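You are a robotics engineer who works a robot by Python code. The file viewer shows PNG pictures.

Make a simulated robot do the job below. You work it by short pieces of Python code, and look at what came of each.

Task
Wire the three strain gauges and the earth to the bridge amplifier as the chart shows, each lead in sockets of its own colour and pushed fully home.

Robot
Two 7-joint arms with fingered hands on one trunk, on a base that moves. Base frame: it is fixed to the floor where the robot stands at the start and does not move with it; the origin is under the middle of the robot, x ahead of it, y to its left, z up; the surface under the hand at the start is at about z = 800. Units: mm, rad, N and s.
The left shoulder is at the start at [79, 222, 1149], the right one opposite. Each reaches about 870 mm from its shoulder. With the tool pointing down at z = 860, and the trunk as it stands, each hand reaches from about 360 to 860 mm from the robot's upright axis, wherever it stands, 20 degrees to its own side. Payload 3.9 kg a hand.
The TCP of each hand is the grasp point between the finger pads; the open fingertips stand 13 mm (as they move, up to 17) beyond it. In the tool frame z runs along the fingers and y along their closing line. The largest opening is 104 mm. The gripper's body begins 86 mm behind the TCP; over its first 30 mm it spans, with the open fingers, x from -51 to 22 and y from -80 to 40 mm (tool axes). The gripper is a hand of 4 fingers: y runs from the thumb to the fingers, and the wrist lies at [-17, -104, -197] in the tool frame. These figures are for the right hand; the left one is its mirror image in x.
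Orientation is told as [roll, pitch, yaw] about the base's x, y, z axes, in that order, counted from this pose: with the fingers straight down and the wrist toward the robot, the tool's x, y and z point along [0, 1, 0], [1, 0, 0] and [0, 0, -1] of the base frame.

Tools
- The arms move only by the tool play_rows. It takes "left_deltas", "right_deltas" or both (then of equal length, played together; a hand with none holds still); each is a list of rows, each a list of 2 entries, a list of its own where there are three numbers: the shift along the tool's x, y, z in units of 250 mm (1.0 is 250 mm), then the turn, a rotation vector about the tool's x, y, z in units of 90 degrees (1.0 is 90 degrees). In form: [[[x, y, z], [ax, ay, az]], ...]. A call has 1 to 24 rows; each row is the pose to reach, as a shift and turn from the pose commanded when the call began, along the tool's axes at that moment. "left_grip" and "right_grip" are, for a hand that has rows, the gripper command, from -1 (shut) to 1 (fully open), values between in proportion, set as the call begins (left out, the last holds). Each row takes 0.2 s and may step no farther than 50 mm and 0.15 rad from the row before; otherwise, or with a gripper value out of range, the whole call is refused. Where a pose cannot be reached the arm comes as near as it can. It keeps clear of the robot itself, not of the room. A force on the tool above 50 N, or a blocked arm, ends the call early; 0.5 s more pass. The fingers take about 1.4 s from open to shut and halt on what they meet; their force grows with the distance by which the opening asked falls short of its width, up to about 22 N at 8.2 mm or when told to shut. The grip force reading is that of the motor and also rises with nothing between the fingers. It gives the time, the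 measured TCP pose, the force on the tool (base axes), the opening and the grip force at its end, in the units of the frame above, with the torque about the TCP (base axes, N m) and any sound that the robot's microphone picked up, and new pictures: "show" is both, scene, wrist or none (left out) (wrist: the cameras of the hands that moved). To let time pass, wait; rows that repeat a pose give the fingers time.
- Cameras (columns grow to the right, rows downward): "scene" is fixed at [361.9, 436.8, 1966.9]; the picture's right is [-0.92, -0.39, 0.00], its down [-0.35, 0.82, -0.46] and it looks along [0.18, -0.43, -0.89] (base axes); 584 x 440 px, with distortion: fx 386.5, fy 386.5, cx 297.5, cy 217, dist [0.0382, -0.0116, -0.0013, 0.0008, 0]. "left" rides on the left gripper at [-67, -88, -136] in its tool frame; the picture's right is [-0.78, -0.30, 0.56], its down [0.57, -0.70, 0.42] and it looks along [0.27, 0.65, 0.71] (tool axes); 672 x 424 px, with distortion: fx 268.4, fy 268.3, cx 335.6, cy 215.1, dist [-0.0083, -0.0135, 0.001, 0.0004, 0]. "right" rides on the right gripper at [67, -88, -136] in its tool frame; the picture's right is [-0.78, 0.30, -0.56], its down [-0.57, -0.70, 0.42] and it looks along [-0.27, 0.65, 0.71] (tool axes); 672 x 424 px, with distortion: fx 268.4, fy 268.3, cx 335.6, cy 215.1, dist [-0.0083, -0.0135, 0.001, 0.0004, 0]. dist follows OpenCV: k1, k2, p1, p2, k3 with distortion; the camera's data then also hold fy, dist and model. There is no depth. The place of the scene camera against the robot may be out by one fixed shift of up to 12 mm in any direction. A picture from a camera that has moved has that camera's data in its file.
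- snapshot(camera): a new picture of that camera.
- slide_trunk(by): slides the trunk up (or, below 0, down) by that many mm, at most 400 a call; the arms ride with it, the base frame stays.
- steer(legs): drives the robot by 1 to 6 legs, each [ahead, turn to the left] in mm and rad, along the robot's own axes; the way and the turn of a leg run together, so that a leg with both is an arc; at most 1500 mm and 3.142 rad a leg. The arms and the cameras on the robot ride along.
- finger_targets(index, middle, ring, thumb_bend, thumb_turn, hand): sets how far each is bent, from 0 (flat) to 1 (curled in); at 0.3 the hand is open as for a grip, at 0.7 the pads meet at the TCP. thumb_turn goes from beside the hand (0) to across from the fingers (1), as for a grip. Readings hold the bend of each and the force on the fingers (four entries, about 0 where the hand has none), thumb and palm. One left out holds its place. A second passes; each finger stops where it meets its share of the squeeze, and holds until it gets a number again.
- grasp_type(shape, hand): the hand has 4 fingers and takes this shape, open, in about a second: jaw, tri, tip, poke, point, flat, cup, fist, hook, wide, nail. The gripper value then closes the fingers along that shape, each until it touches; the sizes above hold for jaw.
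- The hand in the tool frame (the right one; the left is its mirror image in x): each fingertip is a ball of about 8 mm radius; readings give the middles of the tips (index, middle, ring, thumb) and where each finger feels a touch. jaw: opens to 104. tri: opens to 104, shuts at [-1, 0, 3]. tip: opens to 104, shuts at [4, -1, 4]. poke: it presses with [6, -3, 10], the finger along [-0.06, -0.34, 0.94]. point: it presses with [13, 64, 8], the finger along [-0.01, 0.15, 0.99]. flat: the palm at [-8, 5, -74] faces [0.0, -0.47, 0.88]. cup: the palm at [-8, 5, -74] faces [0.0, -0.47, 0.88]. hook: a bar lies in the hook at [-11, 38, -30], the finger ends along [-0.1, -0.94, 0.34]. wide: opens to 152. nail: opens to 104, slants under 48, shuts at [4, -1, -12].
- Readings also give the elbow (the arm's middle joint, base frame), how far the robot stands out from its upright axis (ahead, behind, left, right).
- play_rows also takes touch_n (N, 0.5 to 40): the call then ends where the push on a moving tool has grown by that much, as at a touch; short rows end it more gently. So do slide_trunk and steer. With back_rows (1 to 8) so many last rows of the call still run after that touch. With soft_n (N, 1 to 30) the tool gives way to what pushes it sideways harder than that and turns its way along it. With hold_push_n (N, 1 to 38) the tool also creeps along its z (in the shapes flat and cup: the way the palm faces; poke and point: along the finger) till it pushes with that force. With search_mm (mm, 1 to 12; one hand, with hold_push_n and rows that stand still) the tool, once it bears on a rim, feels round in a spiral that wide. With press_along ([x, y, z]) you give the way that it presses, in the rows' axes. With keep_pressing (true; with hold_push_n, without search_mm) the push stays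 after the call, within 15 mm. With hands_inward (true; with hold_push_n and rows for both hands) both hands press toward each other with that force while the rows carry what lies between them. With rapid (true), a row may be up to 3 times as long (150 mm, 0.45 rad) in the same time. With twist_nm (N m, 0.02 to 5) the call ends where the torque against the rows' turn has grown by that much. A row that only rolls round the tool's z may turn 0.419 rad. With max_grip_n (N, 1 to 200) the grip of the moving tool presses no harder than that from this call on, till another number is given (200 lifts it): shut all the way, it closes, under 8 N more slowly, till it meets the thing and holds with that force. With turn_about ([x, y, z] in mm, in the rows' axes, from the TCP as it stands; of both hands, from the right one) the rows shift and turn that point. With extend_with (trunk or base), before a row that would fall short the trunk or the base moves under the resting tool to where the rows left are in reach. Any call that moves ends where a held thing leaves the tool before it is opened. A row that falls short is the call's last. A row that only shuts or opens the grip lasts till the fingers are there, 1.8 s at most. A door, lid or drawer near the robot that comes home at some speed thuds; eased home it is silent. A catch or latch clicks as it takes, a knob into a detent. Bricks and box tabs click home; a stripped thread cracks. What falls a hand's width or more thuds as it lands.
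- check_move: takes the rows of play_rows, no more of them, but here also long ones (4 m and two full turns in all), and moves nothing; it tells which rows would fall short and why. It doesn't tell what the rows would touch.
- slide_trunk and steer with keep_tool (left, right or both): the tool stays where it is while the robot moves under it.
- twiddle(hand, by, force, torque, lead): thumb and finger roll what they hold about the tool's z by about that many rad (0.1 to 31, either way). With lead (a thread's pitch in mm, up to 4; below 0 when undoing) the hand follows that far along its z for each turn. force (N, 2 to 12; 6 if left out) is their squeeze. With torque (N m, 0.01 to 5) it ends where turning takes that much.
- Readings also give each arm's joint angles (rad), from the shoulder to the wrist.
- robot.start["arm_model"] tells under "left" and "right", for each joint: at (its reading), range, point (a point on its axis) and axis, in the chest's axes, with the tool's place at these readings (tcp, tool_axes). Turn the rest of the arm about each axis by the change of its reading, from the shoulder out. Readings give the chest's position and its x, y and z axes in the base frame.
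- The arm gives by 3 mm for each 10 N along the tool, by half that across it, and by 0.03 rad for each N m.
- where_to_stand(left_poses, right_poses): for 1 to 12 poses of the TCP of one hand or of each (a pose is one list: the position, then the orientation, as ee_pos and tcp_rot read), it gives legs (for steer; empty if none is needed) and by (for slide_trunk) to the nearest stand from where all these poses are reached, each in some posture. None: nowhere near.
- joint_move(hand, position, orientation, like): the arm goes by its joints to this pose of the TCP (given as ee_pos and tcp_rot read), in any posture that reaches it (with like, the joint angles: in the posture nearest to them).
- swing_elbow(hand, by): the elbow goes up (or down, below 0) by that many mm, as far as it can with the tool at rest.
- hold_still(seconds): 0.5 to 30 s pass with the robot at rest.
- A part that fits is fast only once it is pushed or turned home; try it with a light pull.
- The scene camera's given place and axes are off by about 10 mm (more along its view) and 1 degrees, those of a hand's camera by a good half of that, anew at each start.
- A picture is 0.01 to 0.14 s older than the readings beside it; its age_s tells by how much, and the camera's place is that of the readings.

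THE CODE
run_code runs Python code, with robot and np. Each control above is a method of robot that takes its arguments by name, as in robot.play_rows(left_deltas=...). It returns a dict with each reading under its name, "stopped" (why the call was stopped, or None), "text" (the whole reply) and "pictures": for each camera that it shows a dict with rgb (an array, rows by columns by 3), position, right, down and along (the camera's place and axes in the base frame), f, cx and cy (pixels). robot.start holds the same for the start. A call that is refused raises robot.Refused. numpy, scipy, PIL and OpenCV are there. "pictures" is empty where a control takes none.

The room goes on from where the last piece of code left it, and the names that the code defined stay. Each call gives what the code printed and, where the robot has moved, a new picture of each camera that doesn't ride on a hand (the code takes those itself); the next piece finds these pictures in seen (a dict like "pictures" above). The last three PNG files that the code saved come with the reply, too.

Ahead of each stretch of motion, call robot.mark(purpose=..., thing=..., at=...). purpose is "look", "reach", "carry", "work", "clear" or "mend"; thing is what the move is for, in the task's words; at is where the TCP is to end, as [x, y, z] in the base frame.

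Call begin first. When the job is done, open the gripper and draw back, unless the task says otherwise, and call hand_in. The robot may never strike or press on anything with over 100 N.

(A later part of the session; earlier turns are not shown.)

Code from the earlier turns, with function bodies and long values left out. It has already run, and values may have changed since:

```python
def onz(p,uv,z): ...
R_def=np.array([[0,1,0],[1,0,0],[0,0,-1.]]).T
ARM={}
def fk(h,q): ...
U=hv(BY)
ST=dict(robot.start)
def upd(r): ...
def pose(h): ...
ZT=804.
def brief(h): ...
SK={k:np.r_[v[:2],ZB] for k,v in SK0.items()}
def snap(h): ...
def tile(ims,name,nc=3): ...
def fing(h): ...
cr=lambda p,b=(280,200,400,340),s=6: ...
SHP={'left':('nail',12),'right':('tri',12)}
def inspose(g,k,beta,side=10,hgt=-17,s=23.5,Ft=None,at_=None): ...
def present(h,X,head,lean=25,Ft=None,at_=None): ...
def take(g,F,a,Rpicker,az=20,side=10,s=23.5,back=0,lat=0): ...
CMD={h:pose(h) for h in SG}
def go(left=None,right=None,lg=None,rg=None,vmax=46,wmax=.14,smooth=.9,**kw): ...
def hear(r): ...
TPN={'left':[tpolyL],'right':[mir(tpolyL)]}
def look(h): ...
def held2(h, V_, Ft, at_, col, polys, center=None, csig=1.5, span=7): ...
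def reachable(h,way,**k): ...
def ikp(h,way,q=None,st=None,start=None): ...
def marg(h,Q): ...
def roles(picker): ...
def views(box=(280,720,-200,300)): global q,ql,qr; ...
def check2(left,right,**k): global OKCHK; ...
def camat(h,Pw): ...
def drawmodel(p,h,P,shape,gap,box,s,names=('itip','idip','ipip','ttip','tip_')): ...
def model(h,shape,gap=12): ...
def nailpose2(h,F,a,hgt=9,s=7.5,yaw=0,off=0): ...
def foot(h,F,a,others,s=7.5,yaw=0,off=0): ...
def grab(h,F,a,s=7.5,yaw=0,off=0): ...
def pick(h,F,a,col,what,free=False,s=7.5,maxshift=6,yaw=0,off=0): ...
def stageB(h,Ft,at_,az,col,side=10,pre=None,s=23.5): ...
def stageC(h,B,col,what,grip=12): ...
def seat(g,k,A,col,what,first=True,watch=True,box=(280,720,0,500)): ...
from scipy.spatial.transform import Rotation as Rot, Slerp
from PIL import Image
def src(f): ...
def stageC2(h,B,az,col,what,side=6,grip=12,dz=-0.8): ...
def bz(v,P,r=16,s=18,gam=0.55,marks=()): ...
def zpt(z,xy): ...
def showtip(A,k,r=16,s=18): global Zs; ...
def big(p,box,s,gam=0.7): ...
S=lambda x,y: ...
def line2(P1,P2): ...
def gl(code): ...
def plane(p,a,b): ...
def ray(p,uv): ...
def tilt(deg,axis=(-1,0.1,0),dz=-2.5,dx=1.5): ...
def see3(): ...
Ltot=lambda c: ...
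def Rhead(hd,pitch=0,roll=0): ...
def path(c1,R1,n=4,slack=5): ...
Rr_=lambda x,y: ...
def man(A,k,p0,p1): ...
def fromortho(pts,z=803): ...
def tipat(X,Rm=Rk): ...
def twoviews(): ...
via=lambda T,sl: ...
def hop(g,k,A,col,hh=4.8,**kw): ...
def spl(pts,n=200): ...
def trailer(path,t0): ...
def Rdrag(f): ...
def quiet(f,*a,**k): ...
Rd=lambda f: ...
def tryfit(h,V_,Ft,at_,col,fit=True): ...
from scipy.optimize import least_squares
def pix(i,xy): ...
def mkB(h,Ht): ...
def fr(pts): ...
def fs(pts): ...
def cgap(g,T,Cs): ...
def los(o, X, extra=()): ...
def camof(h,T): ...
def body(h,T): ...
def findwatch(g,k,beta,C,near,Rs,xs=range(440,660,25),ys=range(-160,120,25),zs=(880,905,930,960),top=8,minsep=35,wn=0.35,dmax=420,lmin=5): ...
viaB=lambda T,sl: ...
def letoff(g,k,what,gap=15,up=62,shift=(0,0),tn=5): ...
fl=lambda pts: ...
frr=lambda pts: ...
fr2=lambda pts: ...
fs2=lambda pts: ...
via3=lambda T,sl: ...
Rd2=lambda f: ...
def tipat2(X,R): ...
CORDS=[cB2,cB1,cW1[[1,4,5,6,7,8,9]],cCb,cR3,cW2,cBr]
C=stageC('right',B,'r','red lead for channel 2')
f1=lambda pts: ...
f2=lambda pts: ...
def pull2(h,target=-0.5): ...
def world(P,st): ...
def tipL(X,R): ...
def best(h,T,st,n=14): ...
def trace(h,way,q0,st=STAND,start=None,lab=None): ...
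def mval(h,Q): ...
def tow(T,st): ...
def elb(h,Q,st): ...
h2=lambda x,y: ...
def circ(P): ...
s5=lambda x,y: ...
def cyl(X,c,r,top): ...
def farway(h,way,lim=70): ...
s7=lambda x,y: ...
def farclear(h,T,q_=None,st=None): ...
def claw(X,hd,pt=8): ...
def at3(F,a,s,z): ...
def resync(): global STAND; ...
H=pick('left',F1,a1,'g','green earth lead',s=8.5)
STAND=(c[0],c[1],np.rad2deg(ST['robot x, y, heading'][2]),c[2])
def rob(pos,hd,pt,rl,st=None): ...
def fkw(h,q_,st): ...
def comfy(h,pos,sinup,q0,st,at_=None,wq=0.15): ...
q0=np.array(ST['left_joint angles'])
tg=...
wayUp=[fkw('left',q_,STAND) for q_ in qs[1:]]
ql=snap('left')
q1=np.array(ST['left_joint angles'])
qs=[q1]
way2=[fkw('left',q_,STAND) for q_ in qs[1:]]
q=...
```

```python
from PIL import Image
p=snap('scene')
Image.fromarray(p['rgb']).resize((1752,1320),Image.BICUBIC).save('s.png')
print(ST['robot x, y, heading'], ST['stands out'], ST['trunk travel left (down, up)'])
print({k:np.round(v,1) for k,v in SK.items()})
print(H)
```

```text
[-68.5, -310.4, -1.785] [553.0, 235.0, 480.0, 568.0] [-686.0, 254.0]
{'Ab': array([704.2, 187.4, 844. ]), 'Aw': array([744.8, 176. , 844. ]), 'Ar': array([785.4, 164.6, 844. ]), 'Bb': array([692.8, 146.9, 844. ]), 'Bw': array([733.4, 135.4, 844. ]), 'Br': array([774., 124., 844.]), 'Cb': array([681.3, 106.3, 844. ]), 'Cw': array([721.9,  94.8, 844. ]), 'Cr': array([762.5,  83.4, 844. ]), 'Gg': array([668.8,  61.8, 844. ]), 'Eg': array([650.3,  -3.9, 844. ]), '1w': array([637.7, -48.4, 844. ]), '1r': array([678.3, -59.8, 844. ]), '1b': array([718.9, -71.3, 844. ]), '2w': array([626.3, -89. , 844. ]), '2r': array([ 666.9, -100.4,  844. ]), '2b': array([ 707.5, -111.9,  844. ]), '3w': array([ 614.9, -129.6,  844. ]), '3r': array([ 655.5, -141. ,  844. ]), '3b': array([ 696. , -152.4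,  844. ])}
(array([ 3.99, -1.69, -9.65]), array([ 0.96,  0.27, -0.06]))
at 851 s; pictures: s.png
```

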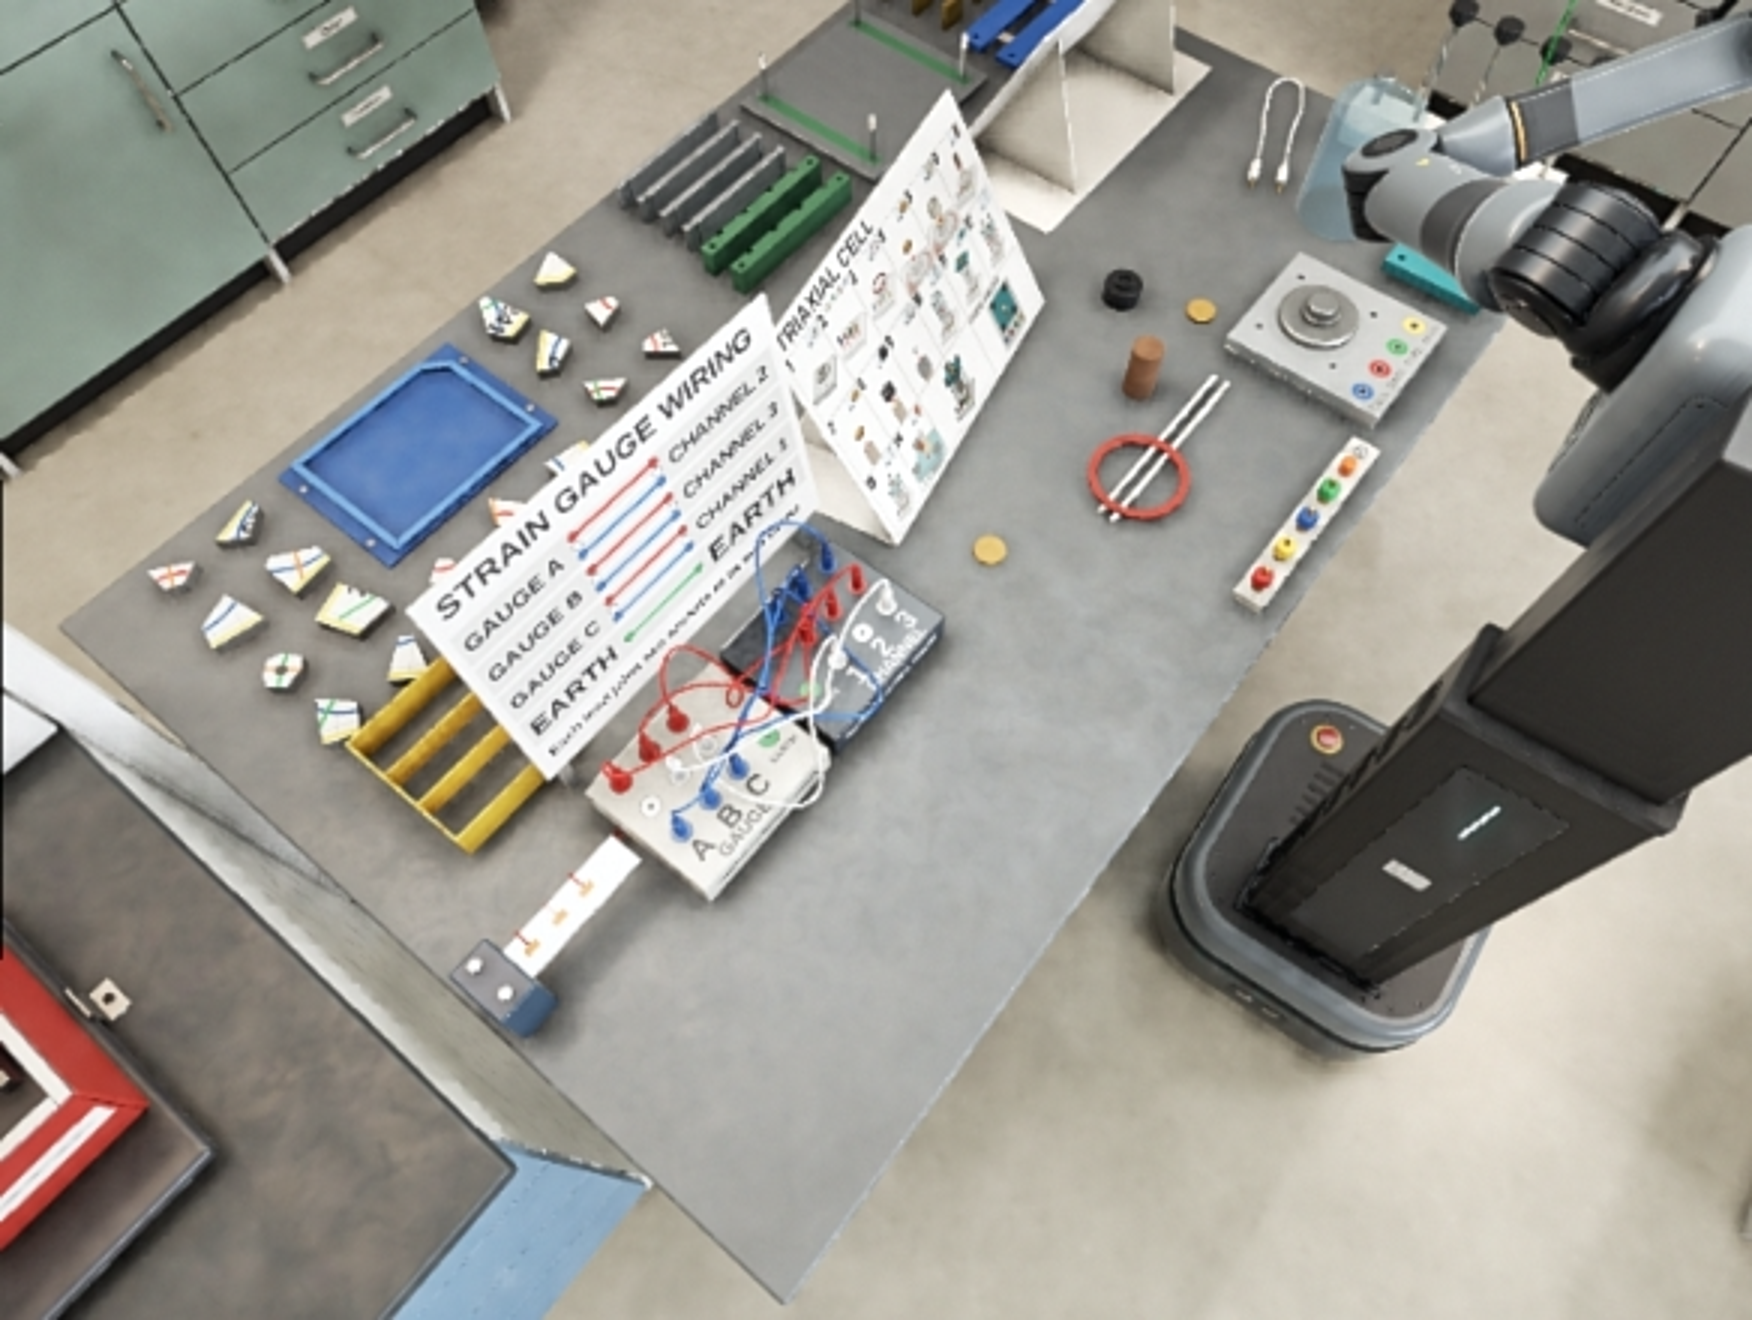

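```python
ql=snap('left');qr=snap('right')
tile([cr(ql,(0,0,672,424),1),cr(qr,(0,0,672,424),1)],'o.png',2)
Image.fromarray(big(p,(440,0,584,110),8)).save('s.png')
```

```text
at 855 s; pictures: o.png, s.png
```

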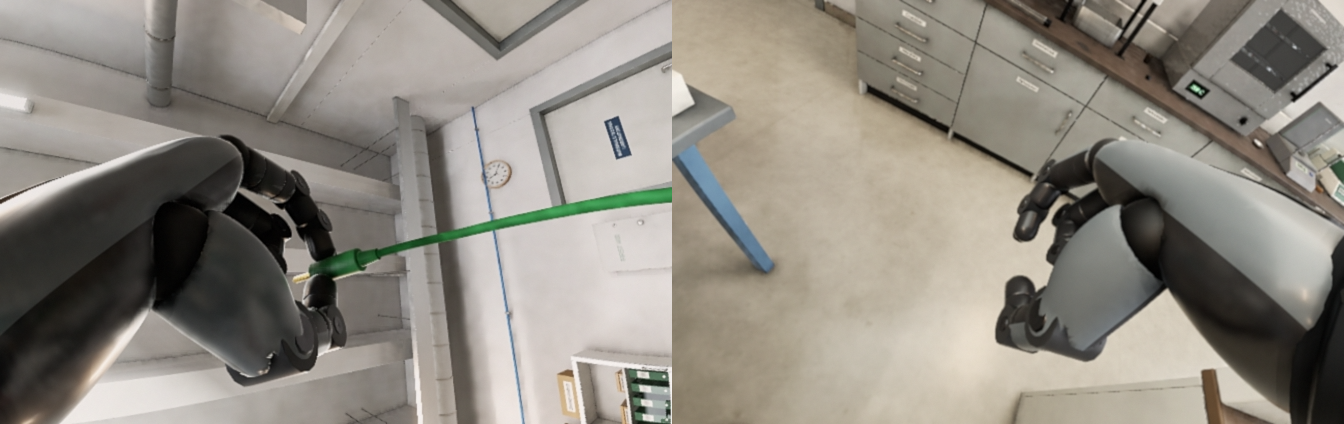

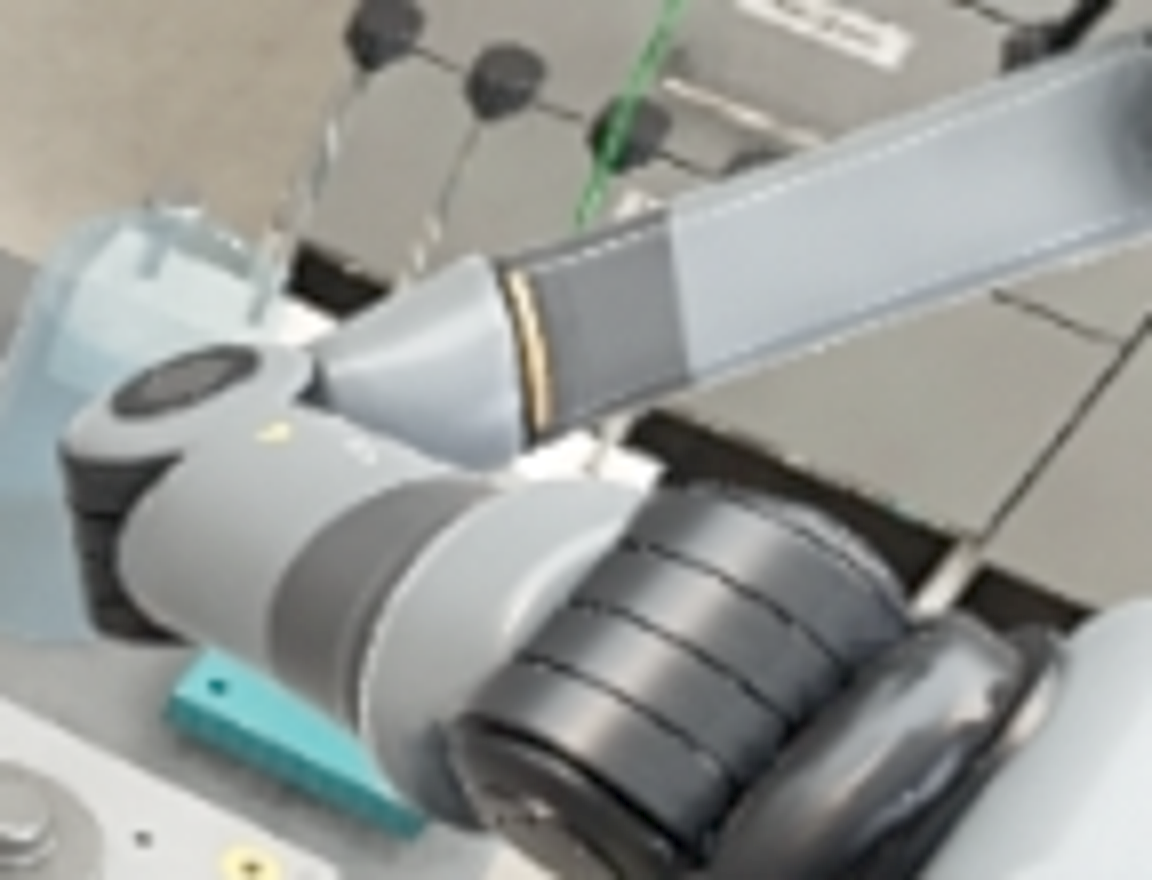

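```python
q0=np.array(ST['left_joint angles']); print(q0.round(2), ARM['left']['rng'].T.round(2))
print(np.array(ST['right_joint angles']).round(2))
Rb=Rot.from_euler('z',STAND[2],degrees=True).as_matrix()
print((Rb.T@pose('left')[1]).round(2), 'pin', (Rb.T@pose('left')[1]@H[1]).round(2))
ST0=(0,0,0,STAND[3])
for pos in ([440,150,1385],[430,200,1385],[440,220,1385],[450,180,1385]):
    qq=comfy('left',np.array(pos,float),0.85,q0,ST0); P=fkw('left',qq,ST0); print(pos,P[0].round(0),(P[1]@H[1]).round(2),P[1][:,2].round(2),qq.round(2))
```

```text
[ 0.66  0.82 -0.49  1.98 -1.21 -1.62 -0.35] [[-1.15 -0.4  -2.57  0.03 -2.86 -2.01 -3.  ]
 [ 2.97  2.57  2.57  2.51  2.86  2.01  3.  ]]
[ 1.46  2.02 -1.48  2.17 -1.51  0.77 -2.46]
[[-0.5   0.85 -0.18]
 [-0.42 -0.05  0.91]
 [ 0.76  0.53  0.38]] pin [-0.24 -0.47  0.85]
[440, 150, 1385] [ 440.  150. 1385.] [-0.37 -0.37  0.85] [0.02 0.94 0.35] [ 0.71  0.15 -0.64  1.98 -1.64 -1.47 -0.57]
[430, 200, 1385] [ 430.  200. 1385.] [-0.31 -0.43  0.85] [-0.17  0.93  0.33] [ 0.67  0.18 -0.52  1.98 -1.72 -1.47 -0.59]
[440, 220, 1385] [ 440.  220. 1385.] [-0.3  -0.43  0.85] [-0.19  0.92  0.34] [ 0.66  0.24 -0.48  1.98 -1.68 -1.47 -0.57]
[450, 180, 1385] [ 450.  180. 1385.] [-0.35 -0.39  0.85] [-0.04  0.94  0.35] [ 0.7   0.21 -0.58  1.98 -1.62 -1.47 -0.54]
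at 855 s; pictures: none, as the robot has not moved
```

```python
qr0=np.array(ST['right_joint angles'])
print(C if 'C' in globals() else None)
for st in [(-3,-7,0,1138),(4,22,0,1138),(10,52,0,1138)]:
    start=rob((480,-280,1000),-5,0,12,st)
    Pp,Fw,aw=present('left',[510,140,900],-3,20,*H)
    Tk=take('right',Fw,aw,Pp[1],34,s=22.5)
    Q=ikp('right',[Tk],q=qr0,st=st,start=start); print(st,'take',marg('right',Q),Q[-1][:7].round(1))
    for k in ('Eg','Gg'):
        for beta in (0,15,30,45):
            T=inspose('right',k,beta)
            Q2=ikp('right',[(T[0]+[0,0,60],T[1]),T],q=Q[-1][:7],st=st,start=Tk); print('   ',k,beta,marg('right',Q2),Q2[-1][:7].round(1))
print(len(CORDS))
```

```text
(array([ 6.02,  0.45, 26.65]), array([ 0.15, -0.04,  0.99]))
(-3, -7, 0, 1138) take m0.26(j4) |q6|min 0.71 e0 [ 1.4  0.8 -1.4  1.9 -2.5  0.8 -1.6]
    Eg 0 m0.35(j5) |q6|min 0.82 e0 [ 1.5  0.6 -1.5  1.4 -2.4  1.3 -1.6]
    Eg 15 m0.37(j5) |q6|min 0.81 e0 [ 1.5  0.7 -1.5  1.5 -2.3  1.1 -1.7]
    Eg 30 m0.39(j5) |q6|min 0.77 e0 [ 1.5  0.8 -1.6  1.5 -2.2  0.8 -2. ]
    Eg 45 m0.40(j5) |q6|min 0.50 e0 [ 1.6  0.8 -1.7  1.4 -1.9  0.5 -2.4]
    Gg 0 m0.35(j5) |q6|min 0.83 e0 [ 1.5  0.3 -1.4  1.1 -2.4  1.3 -1.6]
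    Gg 15 m0.37(j5) |q6|min 0.81 e0 [ 1.5  0.5 -1.5  1.2 -2.3  1.1 -1.8]
    Gg 30 m0.40(j5) |q6|min 0.77 e0 [ 1.6  0.5 -1.6  1.3 -2.2  0.8 -2. ]
    Gg 45 m0.42(j5) |q6|min 0.54 e0 [ 1.6  0.6 -1.7  1.2 -1.9  0.5 -2.4]
(4, 22, 0, 1138) take m0.25(j4) |q6|min 0.69 e0 [ 1.4  0.9 -1.4  2.  -2.5  0.7 -1.6]
    Eg 0 m0.35(j5) |q6|min 0.80 e0 [ 1.5  0.7 -1.5  1.5 -2.4  1.3 -1.6]
    Eg 15 m0.37(j5) |q6|min 0.79 e0 [ 1.5  0.8 -1.5  1.6 -2.3  1.  -1.7]
    Eg 30 m0.38(j5) |q6|min 0.75 e0 [ 1.5  0.9 -1.6  1.6 -2.2  0.8 -2. ]
    Eg 45 m0.40(j5) |q6|min 0.47 e0 [ 1.6  0.9 -1.7  1.5 -1.9  0.5 -2.4]
    Gg 0 m0.35(j5) |q6|min 0.81 e0 [ 1.5  0.4 -1.4  1.2 -2.4  1.3 -1.6]
    Gg 15 m0.37(j5) |q6|min 0.79 e0 [ 1.5  0.6 -1.5  1.3 -2.3  1.1 -1.8]
    Gg 30 m0.40(j5) |q6|min 0.75 e0 [ 1.5  0.6 -1.6  1.4 -2.2  0.8 -2. ]
    Gg 45 m0.42(j5) |q6|min 0.52 e0 [ 1.6  0.7 -1.7  1.3 -1.9  0.5 -2.4]
(10, 52, 0, 1138) take m0.25(j4) |q6|min 0.66 e0 [ 1.4  1.  -1.4  2.1 -2.5  0.7 -1.6]
    Eg 0 m0.35(j5) |q6|min 0.77 e0 [ 1.5  0.8 -1.5  1.6 -2.4  1.3 -1.6]
    Eg 15 m0.37(j5) |q6|min 0.75 e0 [ 1.5  0.9 -1.5  1.6 -2.3  1.  -1.7]
    Eg 30 m0.39(j5) |q6|min 0.71 e0 [ 1.5  1.  -1.6  1.6 -2.2  0.7 -2. ]
    Eg 45 m0.41(j5) |q6|min 0.43 e0 [ 1.6  1.  -1.7  1.6 -1.9  0.4 -2.4]
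    Gg 0 m0.35(j5) |q6|min 0.78 e0 [ 1.5  0.5 -1.4  1.3 -2.4  1.3 -1.6]
    Gg 15 m0.37(j5) |q6|min 0.76 e0 [ 1.5  0.7 -1.5  1.4 -2.3  1.1 -1.8]
    Gg 30 m0.40(j5) |q6|min 0.72 e0 [ 1.5  0.7 -1.6  1.4 -2.2  0.8 -2. ]
    Gg 45 m0.43(j5) |q6|min 0.49 e0 [ 1.6  0.8 -1.7  1.4 -1.9  0.5 -2.4]
7
at 855 s; pictures: none, as the robot has not moved
```

```python
qq=comfy('left',np.array([440,160,1385.]),0.85,q0,ST0); T1=fkw('left',qq,STAND)
Q=ikp('left',[T1]); print(marg('left',Q),T1[0])
robot.mark(purpose='carry',thing='green earth lead',at=[440,170,1290])
if reachable('left',[T1]):
    go(left=[T1],vmax=32,wmax=.1); fing('left')
    r=upd(robot.steer(legs=[[-330,0],[0,1.785]])); print(r['stopped']); resync(); print(STAND); brief('left'); fing('left'); hear(r)
    V_=snap('left'); tile([cr(V_,(0,0,672,424),1),cr(snap('right'),(0,0,672,424),1)],'o.png',2)
```

```text
m0.22(j6) |q6|min 1.64 e0 [  -4.89 -776.48 1385.  ]
left t 857.8 stop: None p [-3.1, -777.2, 1383.9] F [0.0, 0.2, -0.4] T [-0.03, -0.01, 0.03] gap 6.0 grip 4.8 ff [4.6, 0.1, 0.1, 0.0, 4.7, 0.1] q [0.853, 0.361, -0.74, 1.984, -1.477, -1.696, -0.559]
   err [ 1.79 -0.72 -1.1 ] [0.08 0.11 0.21]
left bend [0.75, 1.0, 1.0, 0.5, 1.0] ff [4.6, 0.1, 0.1, 0.0, 4.7, 0.1] tips [-8.5, 8.0, -11.9] [-1.3, -14.1, -13.5] touch [[-6.0, 3.6, -9.6], None, None, [-2.9, -7.5, -11.4]] gap 6.0 F [0.43, 0.45, 3.31]
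None
(2.1, 7.4, np.float64(-0.8021409131831525), 1231.4)
left t 864.4 stop: None p [446.5, 162.8, 1383.8] F [-0.8, -0.3, -0.1] T [-0.04, 0.01, -0.01] gap 7.3 grip 5.1 ff [4.2, 0.0, 0.0, 0.1, 4.3, 0.0] q [0.853, 0.361, -0.738, 1.984, -1.475, -1.695, -0.557]
left bend [0.75, 1.0, 1.0, 0.5, 1.0] ff [4.2, 0.0, 0.0, 0.1, 4.3, 0.0] tips [-8.5, 8.0, -11.9] [-1.5, -15.3, -12.6] touch [[-5.6, 2.8, -9.7], None, None, [-2.4, -8.5, -12.1]] gap 7.3 F [0.43, 0.45, 3.31]
at 866 s; pictures: scene, o.png
```

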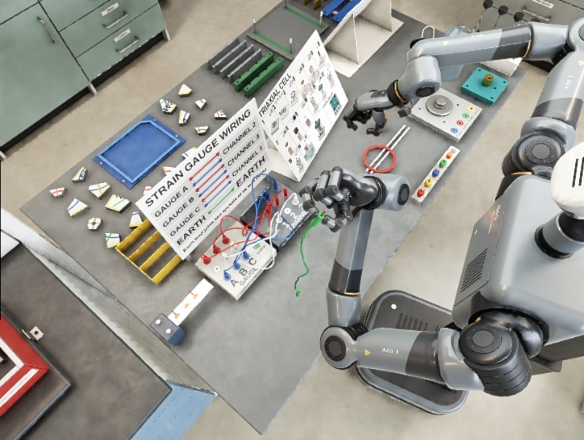

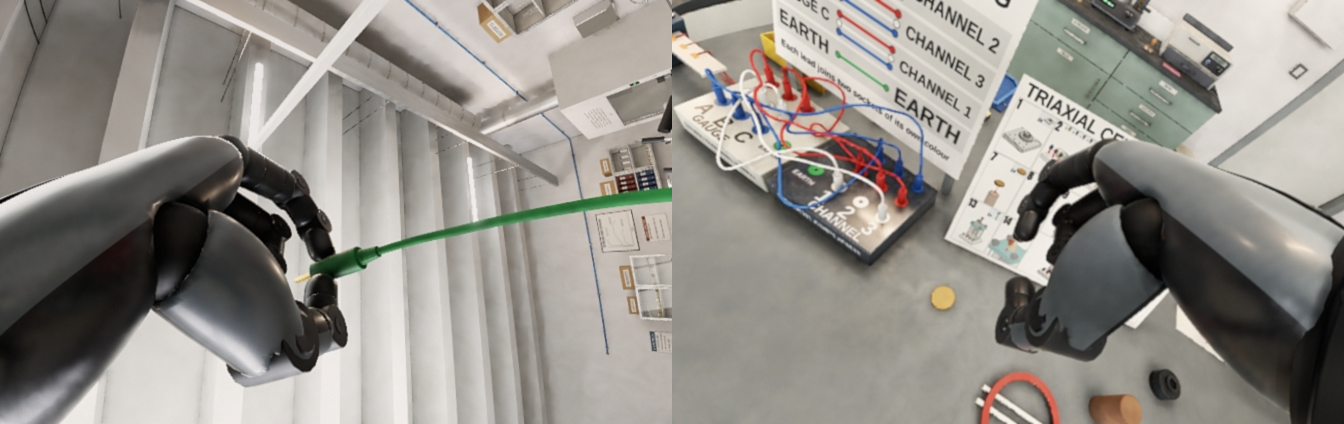

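```python
q=snap('scene')
Image.fromarray(big(q,(250,170,370,320),8)).save('s.png')
for z in (820,860,900,940,980,1020):
    print(z,onz(q,(298,294),z).round(0))
V_=look('left');Ft,at_,ims=held2('left',V_[:1],*H,'g',TPN['left']) if False else (None,None,None)
```

```text
820 [489. 148. 820.]
860 [485. 159. 860.]
900 [480. 169. 900.]
940 [476. 180. 940.]
980 [472. 190. 980.]
1020 [ 467.  200. 1020.]
at 871 s; pictures: s.png
```

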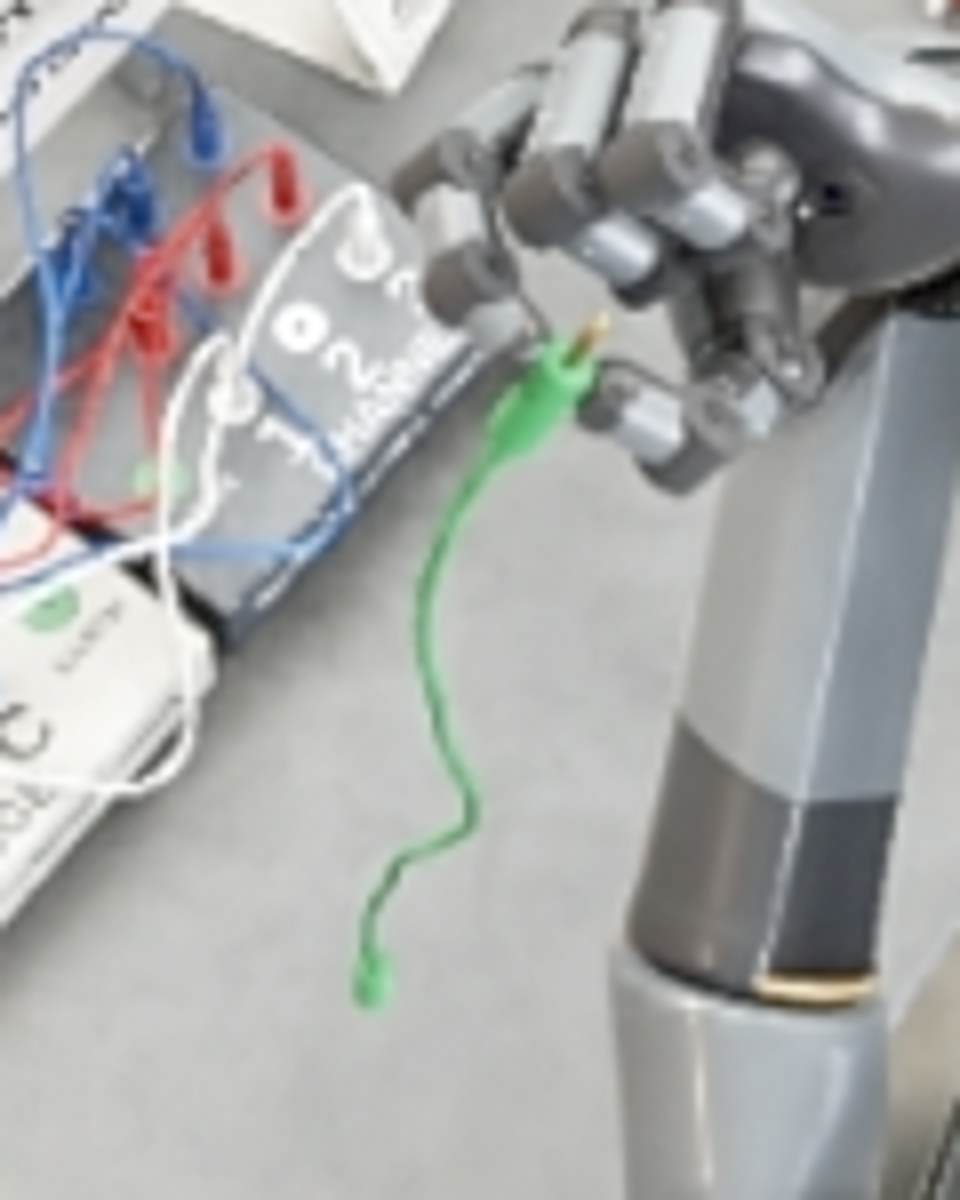

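```python
robot.mark(purpose='carry',thing='green earth lead',at=[446,163,1291])
r=upd(robot.slide_trunk(by=-93)); print(r['stopped']); resync(); print(STAND); brief('left'); hear(r)
q=snap('scene'); qr=snap('right')
tile([big(q,(250,190,370,320),6), big(qr,(0,100,260,424),2)],'s.png',2)
```

```text
None
(2.7, 6.9, np.float64(-0.8021409131831525), 1140.4)
left t 872.3 stop: None p [446.7, 162.0, 1290.9] F [-0.4, -0.5, -0.3] T [-0.01, 0.03, -0.01] gap 5.7 grip 5.5 ff [3.9, 0.0, 0.1, 0.0, 3.9, 0.0] q [0.855, 0.363, -0.738, 1.983, -1.473, -1.695, -0.557]
at 873 s; pictures: scene, s.png
```

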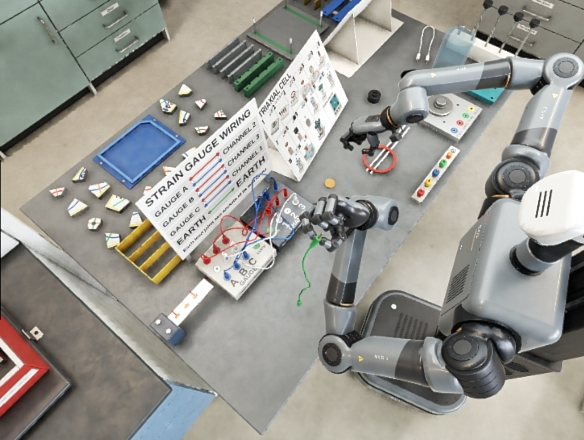

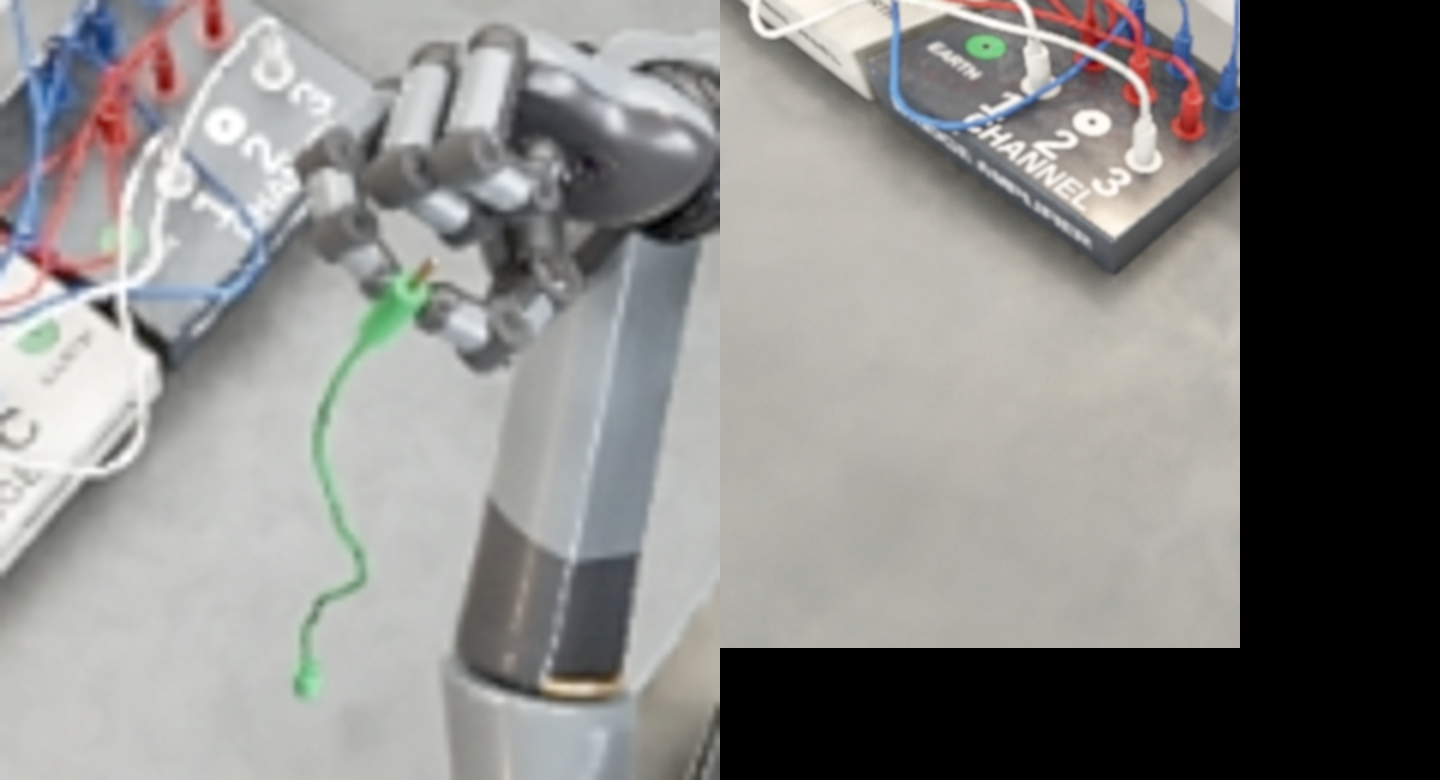

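```python
for z in (820,850,880,910,940):
    print(z,onz(q,(301.2-.5,304-.5),z).round(0),onz(q,(296.3-.5,293.5-.5),z+93).round(0))
roles('left')
def Rl(roll,hd=0,pt=0):
    # left hand: fingers-down pose rolled about the heading axis
    return Rot.from_euler('z',hd,degrees=True).as_matrix()@Rot.from_euler('x',roll,degrees=True).as_matrix()@Rot.from_euler('y',pt,degrees=True).as_matrix()@R_def
Pp,Fw,aw=present('left',[510,140,900],-3,20,*H)
print(Pp[0],Pp[1].round(2)); print(CMD['left'][1].round(2))
sl=Slerp([0,1],Rot.from_matrix([CMD['left'][1],Pp[1]])); print(np.rad2deg(Rot.from_matrix(Pp[1]@CMD['left'][1].T).as_rotvec()))
for f in (0,.2,.4,.6,.8,1): print(f,(sl(f).as_matrix()@H[1]).round(2),sl(f).as_matrix()[:,2].round(2))
```

```text
820 [471. 172. 820.] [486. 172. 913.]
850 [468. 179. 850.] [482. 180. 943.]
880 [465. 186. 880.] [479. 188. 973.]
910 [462. 193. 910.] [ 475.  196. 1003.]
940 [459. 201. 940.] [ 472.  204. 1033.]
[512.15 129.66 900.48] [[-0.25  0.97 -0.05]
 [ 0.29  0.03 -0.96]
 [-0.92 -0.25 -0.29]]
[[-0.61  0.79 -0.  ]
 [-0.27 -0.21  0.94]
 [ 0.75  0.57  0.34]]
[172.68 -15.04  31.88]
0 [-0.37 -0.37  0.85] [-0.    0.94  0.34]
0.2 [-0.34 -0.82  0.46] [-0.12  0.57  0.81]
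0.4 [-0.25 -0.96 -0.11] [-0.2  -0.    0.98]
0.6 [-0.13 -0.75 -0.65] [-0.22 -0.57  0.79]
0.8 [-0.03 -0.25 -0.97] [-0.16 -0.94  0.31]
1 [ 0.02  0.34 -0.94] [-0.05 -0.96 -0.29]
at 874 s; pictures: scene
```

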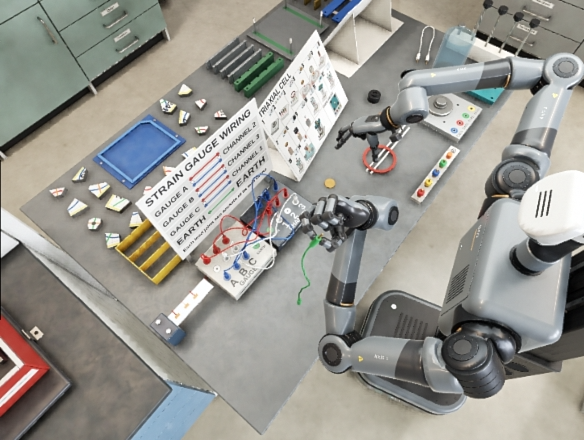

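```python
Rd=Rhead(-15,0,0); print((Rd@H[1]).round(2))
sl=Slerp([0,1],Rot.from_matrix([CMD['left'][1],Rd]))
way=[(np.array([428,150,1235.]),sl(.12).as_matrix()),(np.array([432,65,1140.]),sl(.42).as_matrix()),(np.array([455,-30,1030.]),sl(.75).as_matrix()),(np.array([485,-20,985.]),sl(.92).as_matrix())]
for T in way: print((T[1]@H[1]).round(2),T[1][:,2].round(2))
Q=ikp('left',way); print(marg('left',Q)); print(Q[:,:7].round(2))
SHP['right']=('tri',104)
PS=check2(way,[CMD['right']],vmax=36,wmax=.125); print(OKCHK,len(PS['left']))
Q2=ikp('left',[Pp],q=Q[-1][:7],start=way[-1]); print(marg('left',Q2),Q2[-1].round(2))
```

```text
[0.51 0.86 0.06]
[-0.3  -0.15  0.94] [0.09 0.99 0.13]
[-0.03  0.39  0.92] [ 0.23  0.88 -0.42]
[0.31 0.79 0.52] [ 0.17  0.44 -0.88]
[0.45 0.87 0.21] [ 0.07  0.14 -0.99]
m0.06(j2) |q6|min 1.74 e40
[[ 0.83  0.31 -0.76  2.   -1.48 -1.74 -0.55]
 [ 0.8   0.23 -0.79  2.01 -1.48 -1.83 -0.54]
 [ 0.78  0.13 -0.81  2.   -1.47 -1.9  -0.51]
 [ 0.76  0.02 -0.81  1.96 -1.46 -1.95 -0.46]
 [ 0.7  -0.12 -0.79  1.92 -1.47 -1.94 -0.41]
 [ 0.64 -0.23 -0.79  1.89 -1.46 -1.95 -0.35]
 [ 0.59 -0.33 -0.78  1.87 -1.43 -1.95 -0.28]
 [ 0.53 -0.34 -0.8   1.88 -1.34 -1.95 -0.18]
 [ 0.49 -0.34 -0.82  1.9  -1.23 -1.95 -0.07]
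 [ 0.46 -0.34 -0.83  1.91 -1.1  -1.95  0.03]
 [ 0.45 -0.34 -0.82  1.91 -0.96 -1.95  0.13]
 [ 0.44 -0.34 -0.79  1.93 -0.82 -1.95  0.2 ]
 [ 0.44 -0.34 -0.72  1.96 -0.68 -1.95  0.23]
 [ 0.44 -0.34 -0.65  1.98 -0.57 -1.95  0.24]
 [ 0.43 -0.34 -0.62  1.99 -0.52 -1.93  0.24]]
left 17 rows {}
right 17 rows {}
hands (75.7, 'cam', 'cam') 12
["left hand would fall short: row 7, 8, 9, 10, 11, 12, 13, 14, 15, 16, 17 (row 7: the arm would meet the robot's body; short by 3.0 mm and 0.017 rad; another posture of the arm reaches the last pose; with extend_with the robot looks for a place from which the rows are in reach)"]
False 17
m0.06(j2) |q6|min 1.69 e0 [ 0.12 -0.34  0.37  2.16  0.77 -1.69  0.56  0.01]
at 875 s; pictures: scene
```

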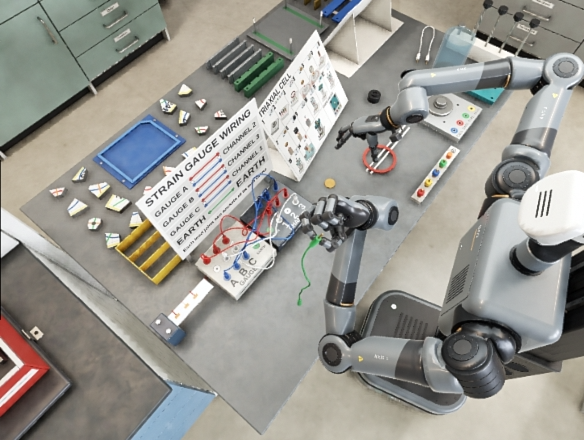

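```python
Xm,N=model('left','nail',6); Xw=Xm[:,:3]@Pp[1].T+Pp[0]; lo=np.argsort(Xw[:,2]-Xm[:,3])[:6]; print([(N[i],Xw[i].round(0),round(Xw[i,2]-Xm[i,3])) for i in lo])
for hd,rl in ((-30,0),(-35,-15),(-25,-20),(-25,20)):
    Rd=Rhead(hd,0,rl); sl=Slerp([0,1],Rot.from_matrix([CMD['left'][1],Rd]))
    way=[(np.array([435,180,1232.]),sl(.22).as_matrix()),(np.array([440,105,1140.]),sl(.6).as_matrix()),(np.array([465,15,1040.]),sl(.9).as_matrix()),(np.array([490,10,990.]),Rd)]
    print(hd,rl,(Rd@H[1]).round(2),Rd[:,2].round(2))
    Q=ikp('left',way); print(marg('left',Q),Q[-1].round(2))
    PS=check2(way,[CMD['right']],vmax=36,wmax=.125); print(OKCHK,len(PS['left']))
```

```text
[('rpip', array([531., 177., 875.]), 865), ('rmcp', array([532., 205., 880.]), 867), ('rdip', array([508., 174., 882.]), 873), ('palm1', array([507., 216., 891.]), 875), ('mpip', array([536., 169., 894.]), 884), ('mmcp', array([540., 200., 903.]), 890)]
-30 0 [0.71 0.7  0.06] [ 0.  0. -1.]
m0.06(j2) |q6|min 1.72 e55 [ 0.43 -0.34 -0.38  2.12 -0.17 -1.95 -0.05 10.06]
left 19 rows {}
right 19 rows {}
hands (156.5, 'wrist', 'cam') 0
["left hand would fall short: row 9, 10, 11, 12, 13, 14, 15, 16, 17, 18, 19 (row 9: the arm would meet the robot's body; short by 4.0 mm and 0.035 rad; another posture of the arm reaches the last pose; with extend_with the robot looks for a place from which the rows are in reach)"]
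False 19
-35 -15 [ 0.76  0.62 -0.19] [-0.15 -0.21 -0.97]
m0.06(j2) |q6|min 1.72 e82 [ 0.43 -0.34 -0.21  2.13  0.14 -1.95 -0.01 28.25]
left 21 rows {}
right 21 rows {}
hands (156.3, 'wrist', 'cam') 0
["left hand would fall short: row 9, 10, 11, 12, 13, 14, 15, 16, 17, 18, 19, 20, 21 (row 9: the arm would meet the robot's body; short by 5.0 mm and 0.035 rad; another posture of the arm reaches the last pose; with extend_with the robot looks for a place from which the rows are in reach)"]
False 21
-25 -20 [ 0.63  0.73 -0.27] [-0.14 -0.31 -0.94]
m0.06(j2) |q6|min 1.72 e81 [ 0.41 -0.34 -0.22  2.17  0.1  -1.95  0.16 11.55]
left 21 rows {}
right 21 rows {}
hands (155.5, 'wrist', 'cam') 0
["left hand would fall short: row 9, 10, 11, 12, 13, 14, 15, 16, 17, 18, 19, 20, 21 (row 9: the arm would meet the robot's body; short by 7.0 mm and 0.052 rad; another posture of the arm reaches the last pose; with extend_with the robot looks for a place from which the rows are in reach)"]
False 21
-25 20 [0.61 0.69 0.38] [ 0.14  0.31 -0.94]
m0.06(j2) |q6|min 1.72 e24 [ 0.41 -0.34 -0.59  2.02 -0.54 -1.91 -0.11  0.01]
left 16 rows {}
right 16 rows {}
hands (136.8, 'cam', 'cam') 13
["left hand would fall short: row 9, 10, 11, 12, 13, 14, 15, 16 (row 9: the arm would meet the robot's body; short by 9.0 mm and 0.052 rad; another posture of the arm reaches the last pose; with extend_with the robot looks for a place from which the rows are in reach)"]
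False 16
at 875 s; pictures: scene
```

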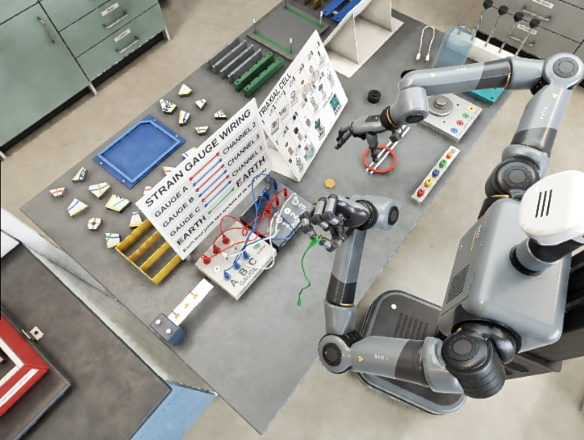

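```python
def comfy2(h,pos,adir,q0,st,wa=4,wq=0.15,Rref=None,wr=0):
    rng=ARM[h]['rng']; mid=rng.mean(1); half=(rng[:,1]-rng[:,0])/2; adir=np.array(adir,float)/np.linalg.norm(adir)
    def f(q_):
        p_,R_=fkw(h,q_,st); m=half-np.abs(q_-mid)
        o=[(p_-pos)/5,(R_@H[1]-adir)*wa,np.maximum(0,0.55-m)*6,(q_-q0)*wq*3,[max(0,0.7-abs(q_[5]))*3]]
        if Rref is not None: o.append(Rot.from_matrix(R_@Rref.T).as_rotvec()*wr)
        return np.concatenate(o)
    return least_squares(f,q0).x
q0=np.array(ST['left_joint angles'])
spec=[((435,185,1232),(-.1,.1,1)),((440,115,1140),(.1,.6,.75)),((465,25,1040),(.3,.85,.4)),((490,20,985),(.3,.95,-.1))]
way=[];qq=q0
for pos,ad in spec:
    qq=comfy2('left',np.array(pos,float),ad,qq,STAND); T=fkw('left',qq,STAND); way.append(T); print(T[0].round(0),(T[1]@H[1]).round(2),T[1][:,2].round(2),T[1][:,1].round(2),qq.round(2))
Q=ikp('left',way); print(marg('left',Q),Q[-1].round(2))
PS=check2(way,[CMD['right']],vmax=36,wmax=.125); print(OKCHK,len(PS['left']))
Q2=ikp('left',[Pp],q=Q[-1][:7],start=way[-1]); print(marg('left',Q2),Q2[-1].round(2),len(Q2))
```

```text
[ 435.  185. 1232.] [-0.27 -0.14  0.95] [0.08 0.99 0.1 ] [ 0.86 -0.12  0.5 ] [ 0.55  0.03 -0.62  2.08 -1.62 -1.56 -0.55]
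[ 441.  115. 1140.] [-0.28  0.43  0.86] [ 0.55  0.79 -0.27] [ 0.7  -0.26  0.67] [ 0.31  0.01 -0.89  2.23 -1.46 -1.55 -0.02]
[ 465.   25. 1040.] [-0.03  0.85  0.52] [ 0.73  0.32 -0.61] [ 0.67 -0.12  0.74] [ 0.21  0.09 -1.01  2.2  -1.18 -1.48  0.63]
[490.  20. 985.] [ 0.26  0.96 -0.09] [ 0.94 -0.33 -0.11] [0.22 0.31 0.93] [ 0.29  0.71 -1.11  1.98 -1.58 -1.22  2.34]
m0.17(j6) |q6|min 1.10 e0 [ 0.19  0.66 -1.01  1.98 -1.66 -1.13  2.34  0.  ]
left 22 rows {}
right 22 rows {}
hands (156.9, 'wrist', 'cam') 0
['every row is in reach']
True 22
m0.06(j7) |q6|min 0.07 e0 [ 0.23  1.36 -0.81  1.97 -0.32  0.23  2.94  0.01] 14
at 875 s; pictures: scene
```

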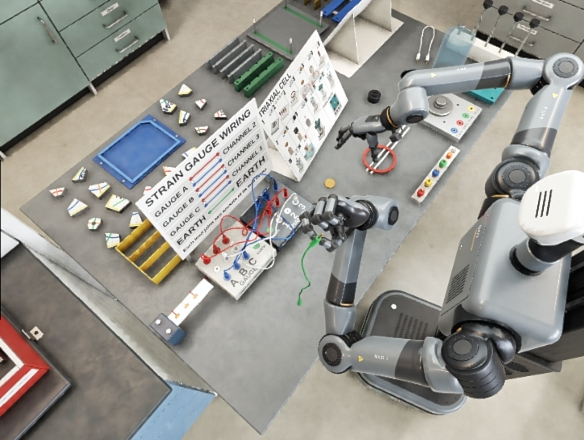

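```python
print(Rhead(0,-30,0)[:,2].round(2))
w3=way[:3]
for pos,Rk in (((492,25,975),Rhead(-20,-35,0)),((492,25,975),Rhead(-15,-30,-15)),((495,35,970),Rhead(-10,-25,-25))):
    w=w3+[(np.array(pos,float),Rk)]
    print((Rk@H[1]).round(2),Rk[:,2].round(2))
    Q=ikp('left',w); print(marg('left',Q),Q[-1].round(2))
    Q2=ikp('left',[Pp],q=Q[-1][:7],start=w[-1]); print(marg('left',Q2),Q2[-1].round(2),len(Q2))
    print(reachable('left',w+[Pp]))
```

```text
[ 0.5   0.   -0.87]
[0.5  0.84 0.2 ] [ 0.54 -0.2  -0.82]
m0.09(j4) |q6|min 1.15 e0 [ 0.1   0.39 -0.75  2.42 -0.32 -1.15  0.63  0.  ]
m0.06(j4) |q6|min 1.13 e0 [-0.08  0.25  0.06  2.18  1.12 -1.23  0.85  0.  ] 12
True
[ 0.45  0.89 -0.07] [ 0.42 -0.35 -0.84]
m0.08(j4) |q6|min 1.22 e0 [ 0.05  0.24 -0.66  2.43 -0.23 -1.22  0.69  0.  ]
m0.07(j4) |q6|min 1.20 e0 [-0.06  0.14  0.11  2.18  1.06 -1.32  0.81  0.  ] 10
True
[ 0.38  0.89 -0.26] [ 0.35 -0.45 -0.82]
m0.08(j4) |q6|min 1.25 e0 [ 0.01  0.15 -0.58  2.43 -0.13 -1.25  0.74  0.  ]
m0.07(j4) |q6|min 1.25 e0 [-0.05  0.07  0.14  2.18  1.03 -1.38  0.78  0.  ] 9
True
at 875 s; pictures: scene
```

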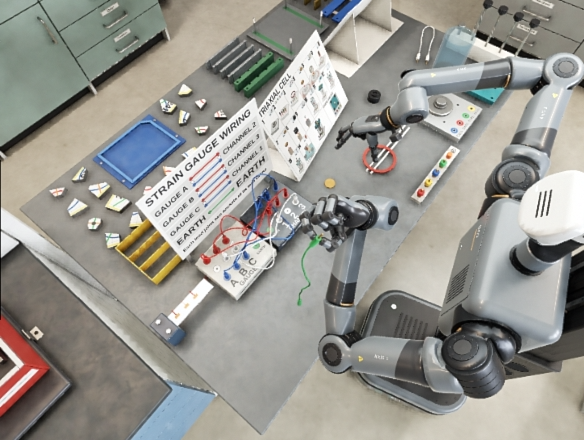

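```python
def armclear(h,Q):
    out=[]
    for q_ in Q:
        p_,R_,P,Ax=fk(h,q_[:7]); E=world(P[3],STAND); Wr=world(P[5],STAND)
        t=np.linspace(0,1,30)[:,None]; L=E*(1-t)+Wr*t; u=L[:,:2]@U[:2]
        d=np.hypot(np.maximum(279-u,0),np.maximum(L[:,2]-ZT,0)); out.append((round(d.min()),E.round(0),Wr.round(0)))
    return min(out,key=lambda o:o[0])
w=w3+[(np.array([492,25,975.]),Rhead(-20,-35,0))]
Q=ikp('left',w+[Pp]); print(armclear('left',Q))
PS=check2(w,[CMD['right']],vmax=36,wmax=.125); print(OKCHK,len(PS['left']))
if OKCHK and armclear('left',Q)[0]>80:
    robot.mark(purpose='carry',thing='green earth lead',at=[510,140,900])
    go(left=w,vmax=36,wmax=.125); fing('left'); print(ST['left_elbow'])
    views((280,720,-250,330))
```

```text
(145, array([271., 237., 919.]), array([ 280.,   -8., 1158.]))
left 19 rows {}
right 19 rows {}
hands (156.9, 'wrist', 'cam') 0
['every row is in reach']
True 19
left t 878.9 stop: None p [489.8, 26.0, 972.8] F [-1.0, 0.3, 0.4] T [0.0, 0.01, -0.01] gap 5.5 grip 5.1 ff [3.7, 0.0, 0.0, 0.0, 3.9, 0.0] q [0.065, 0.328, -0.731, 2.426, -0.326, -1.141, 0.56]
   err [-2.2  1.  -2.2] [ 0.1   0.14 -0.08]
left bend [0.75, 1.0, 1.0, 0.5, 1.0] ff [3.7, 0.0, 0.0, 0.0, 3.9, 0.0] tips [-8.5, 8.0, -11.9] [-1.2, -14.0, -13.3] touch [[-5.7, 2.2, -9.0], None, None, [-3.0, -8.8, -11.0]] gap 5.5 F [0.43, 0.45, 3.31]
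[120.3, 304.2, 862.4]
at 879 s; pictures: scene, p.png, o.png
```

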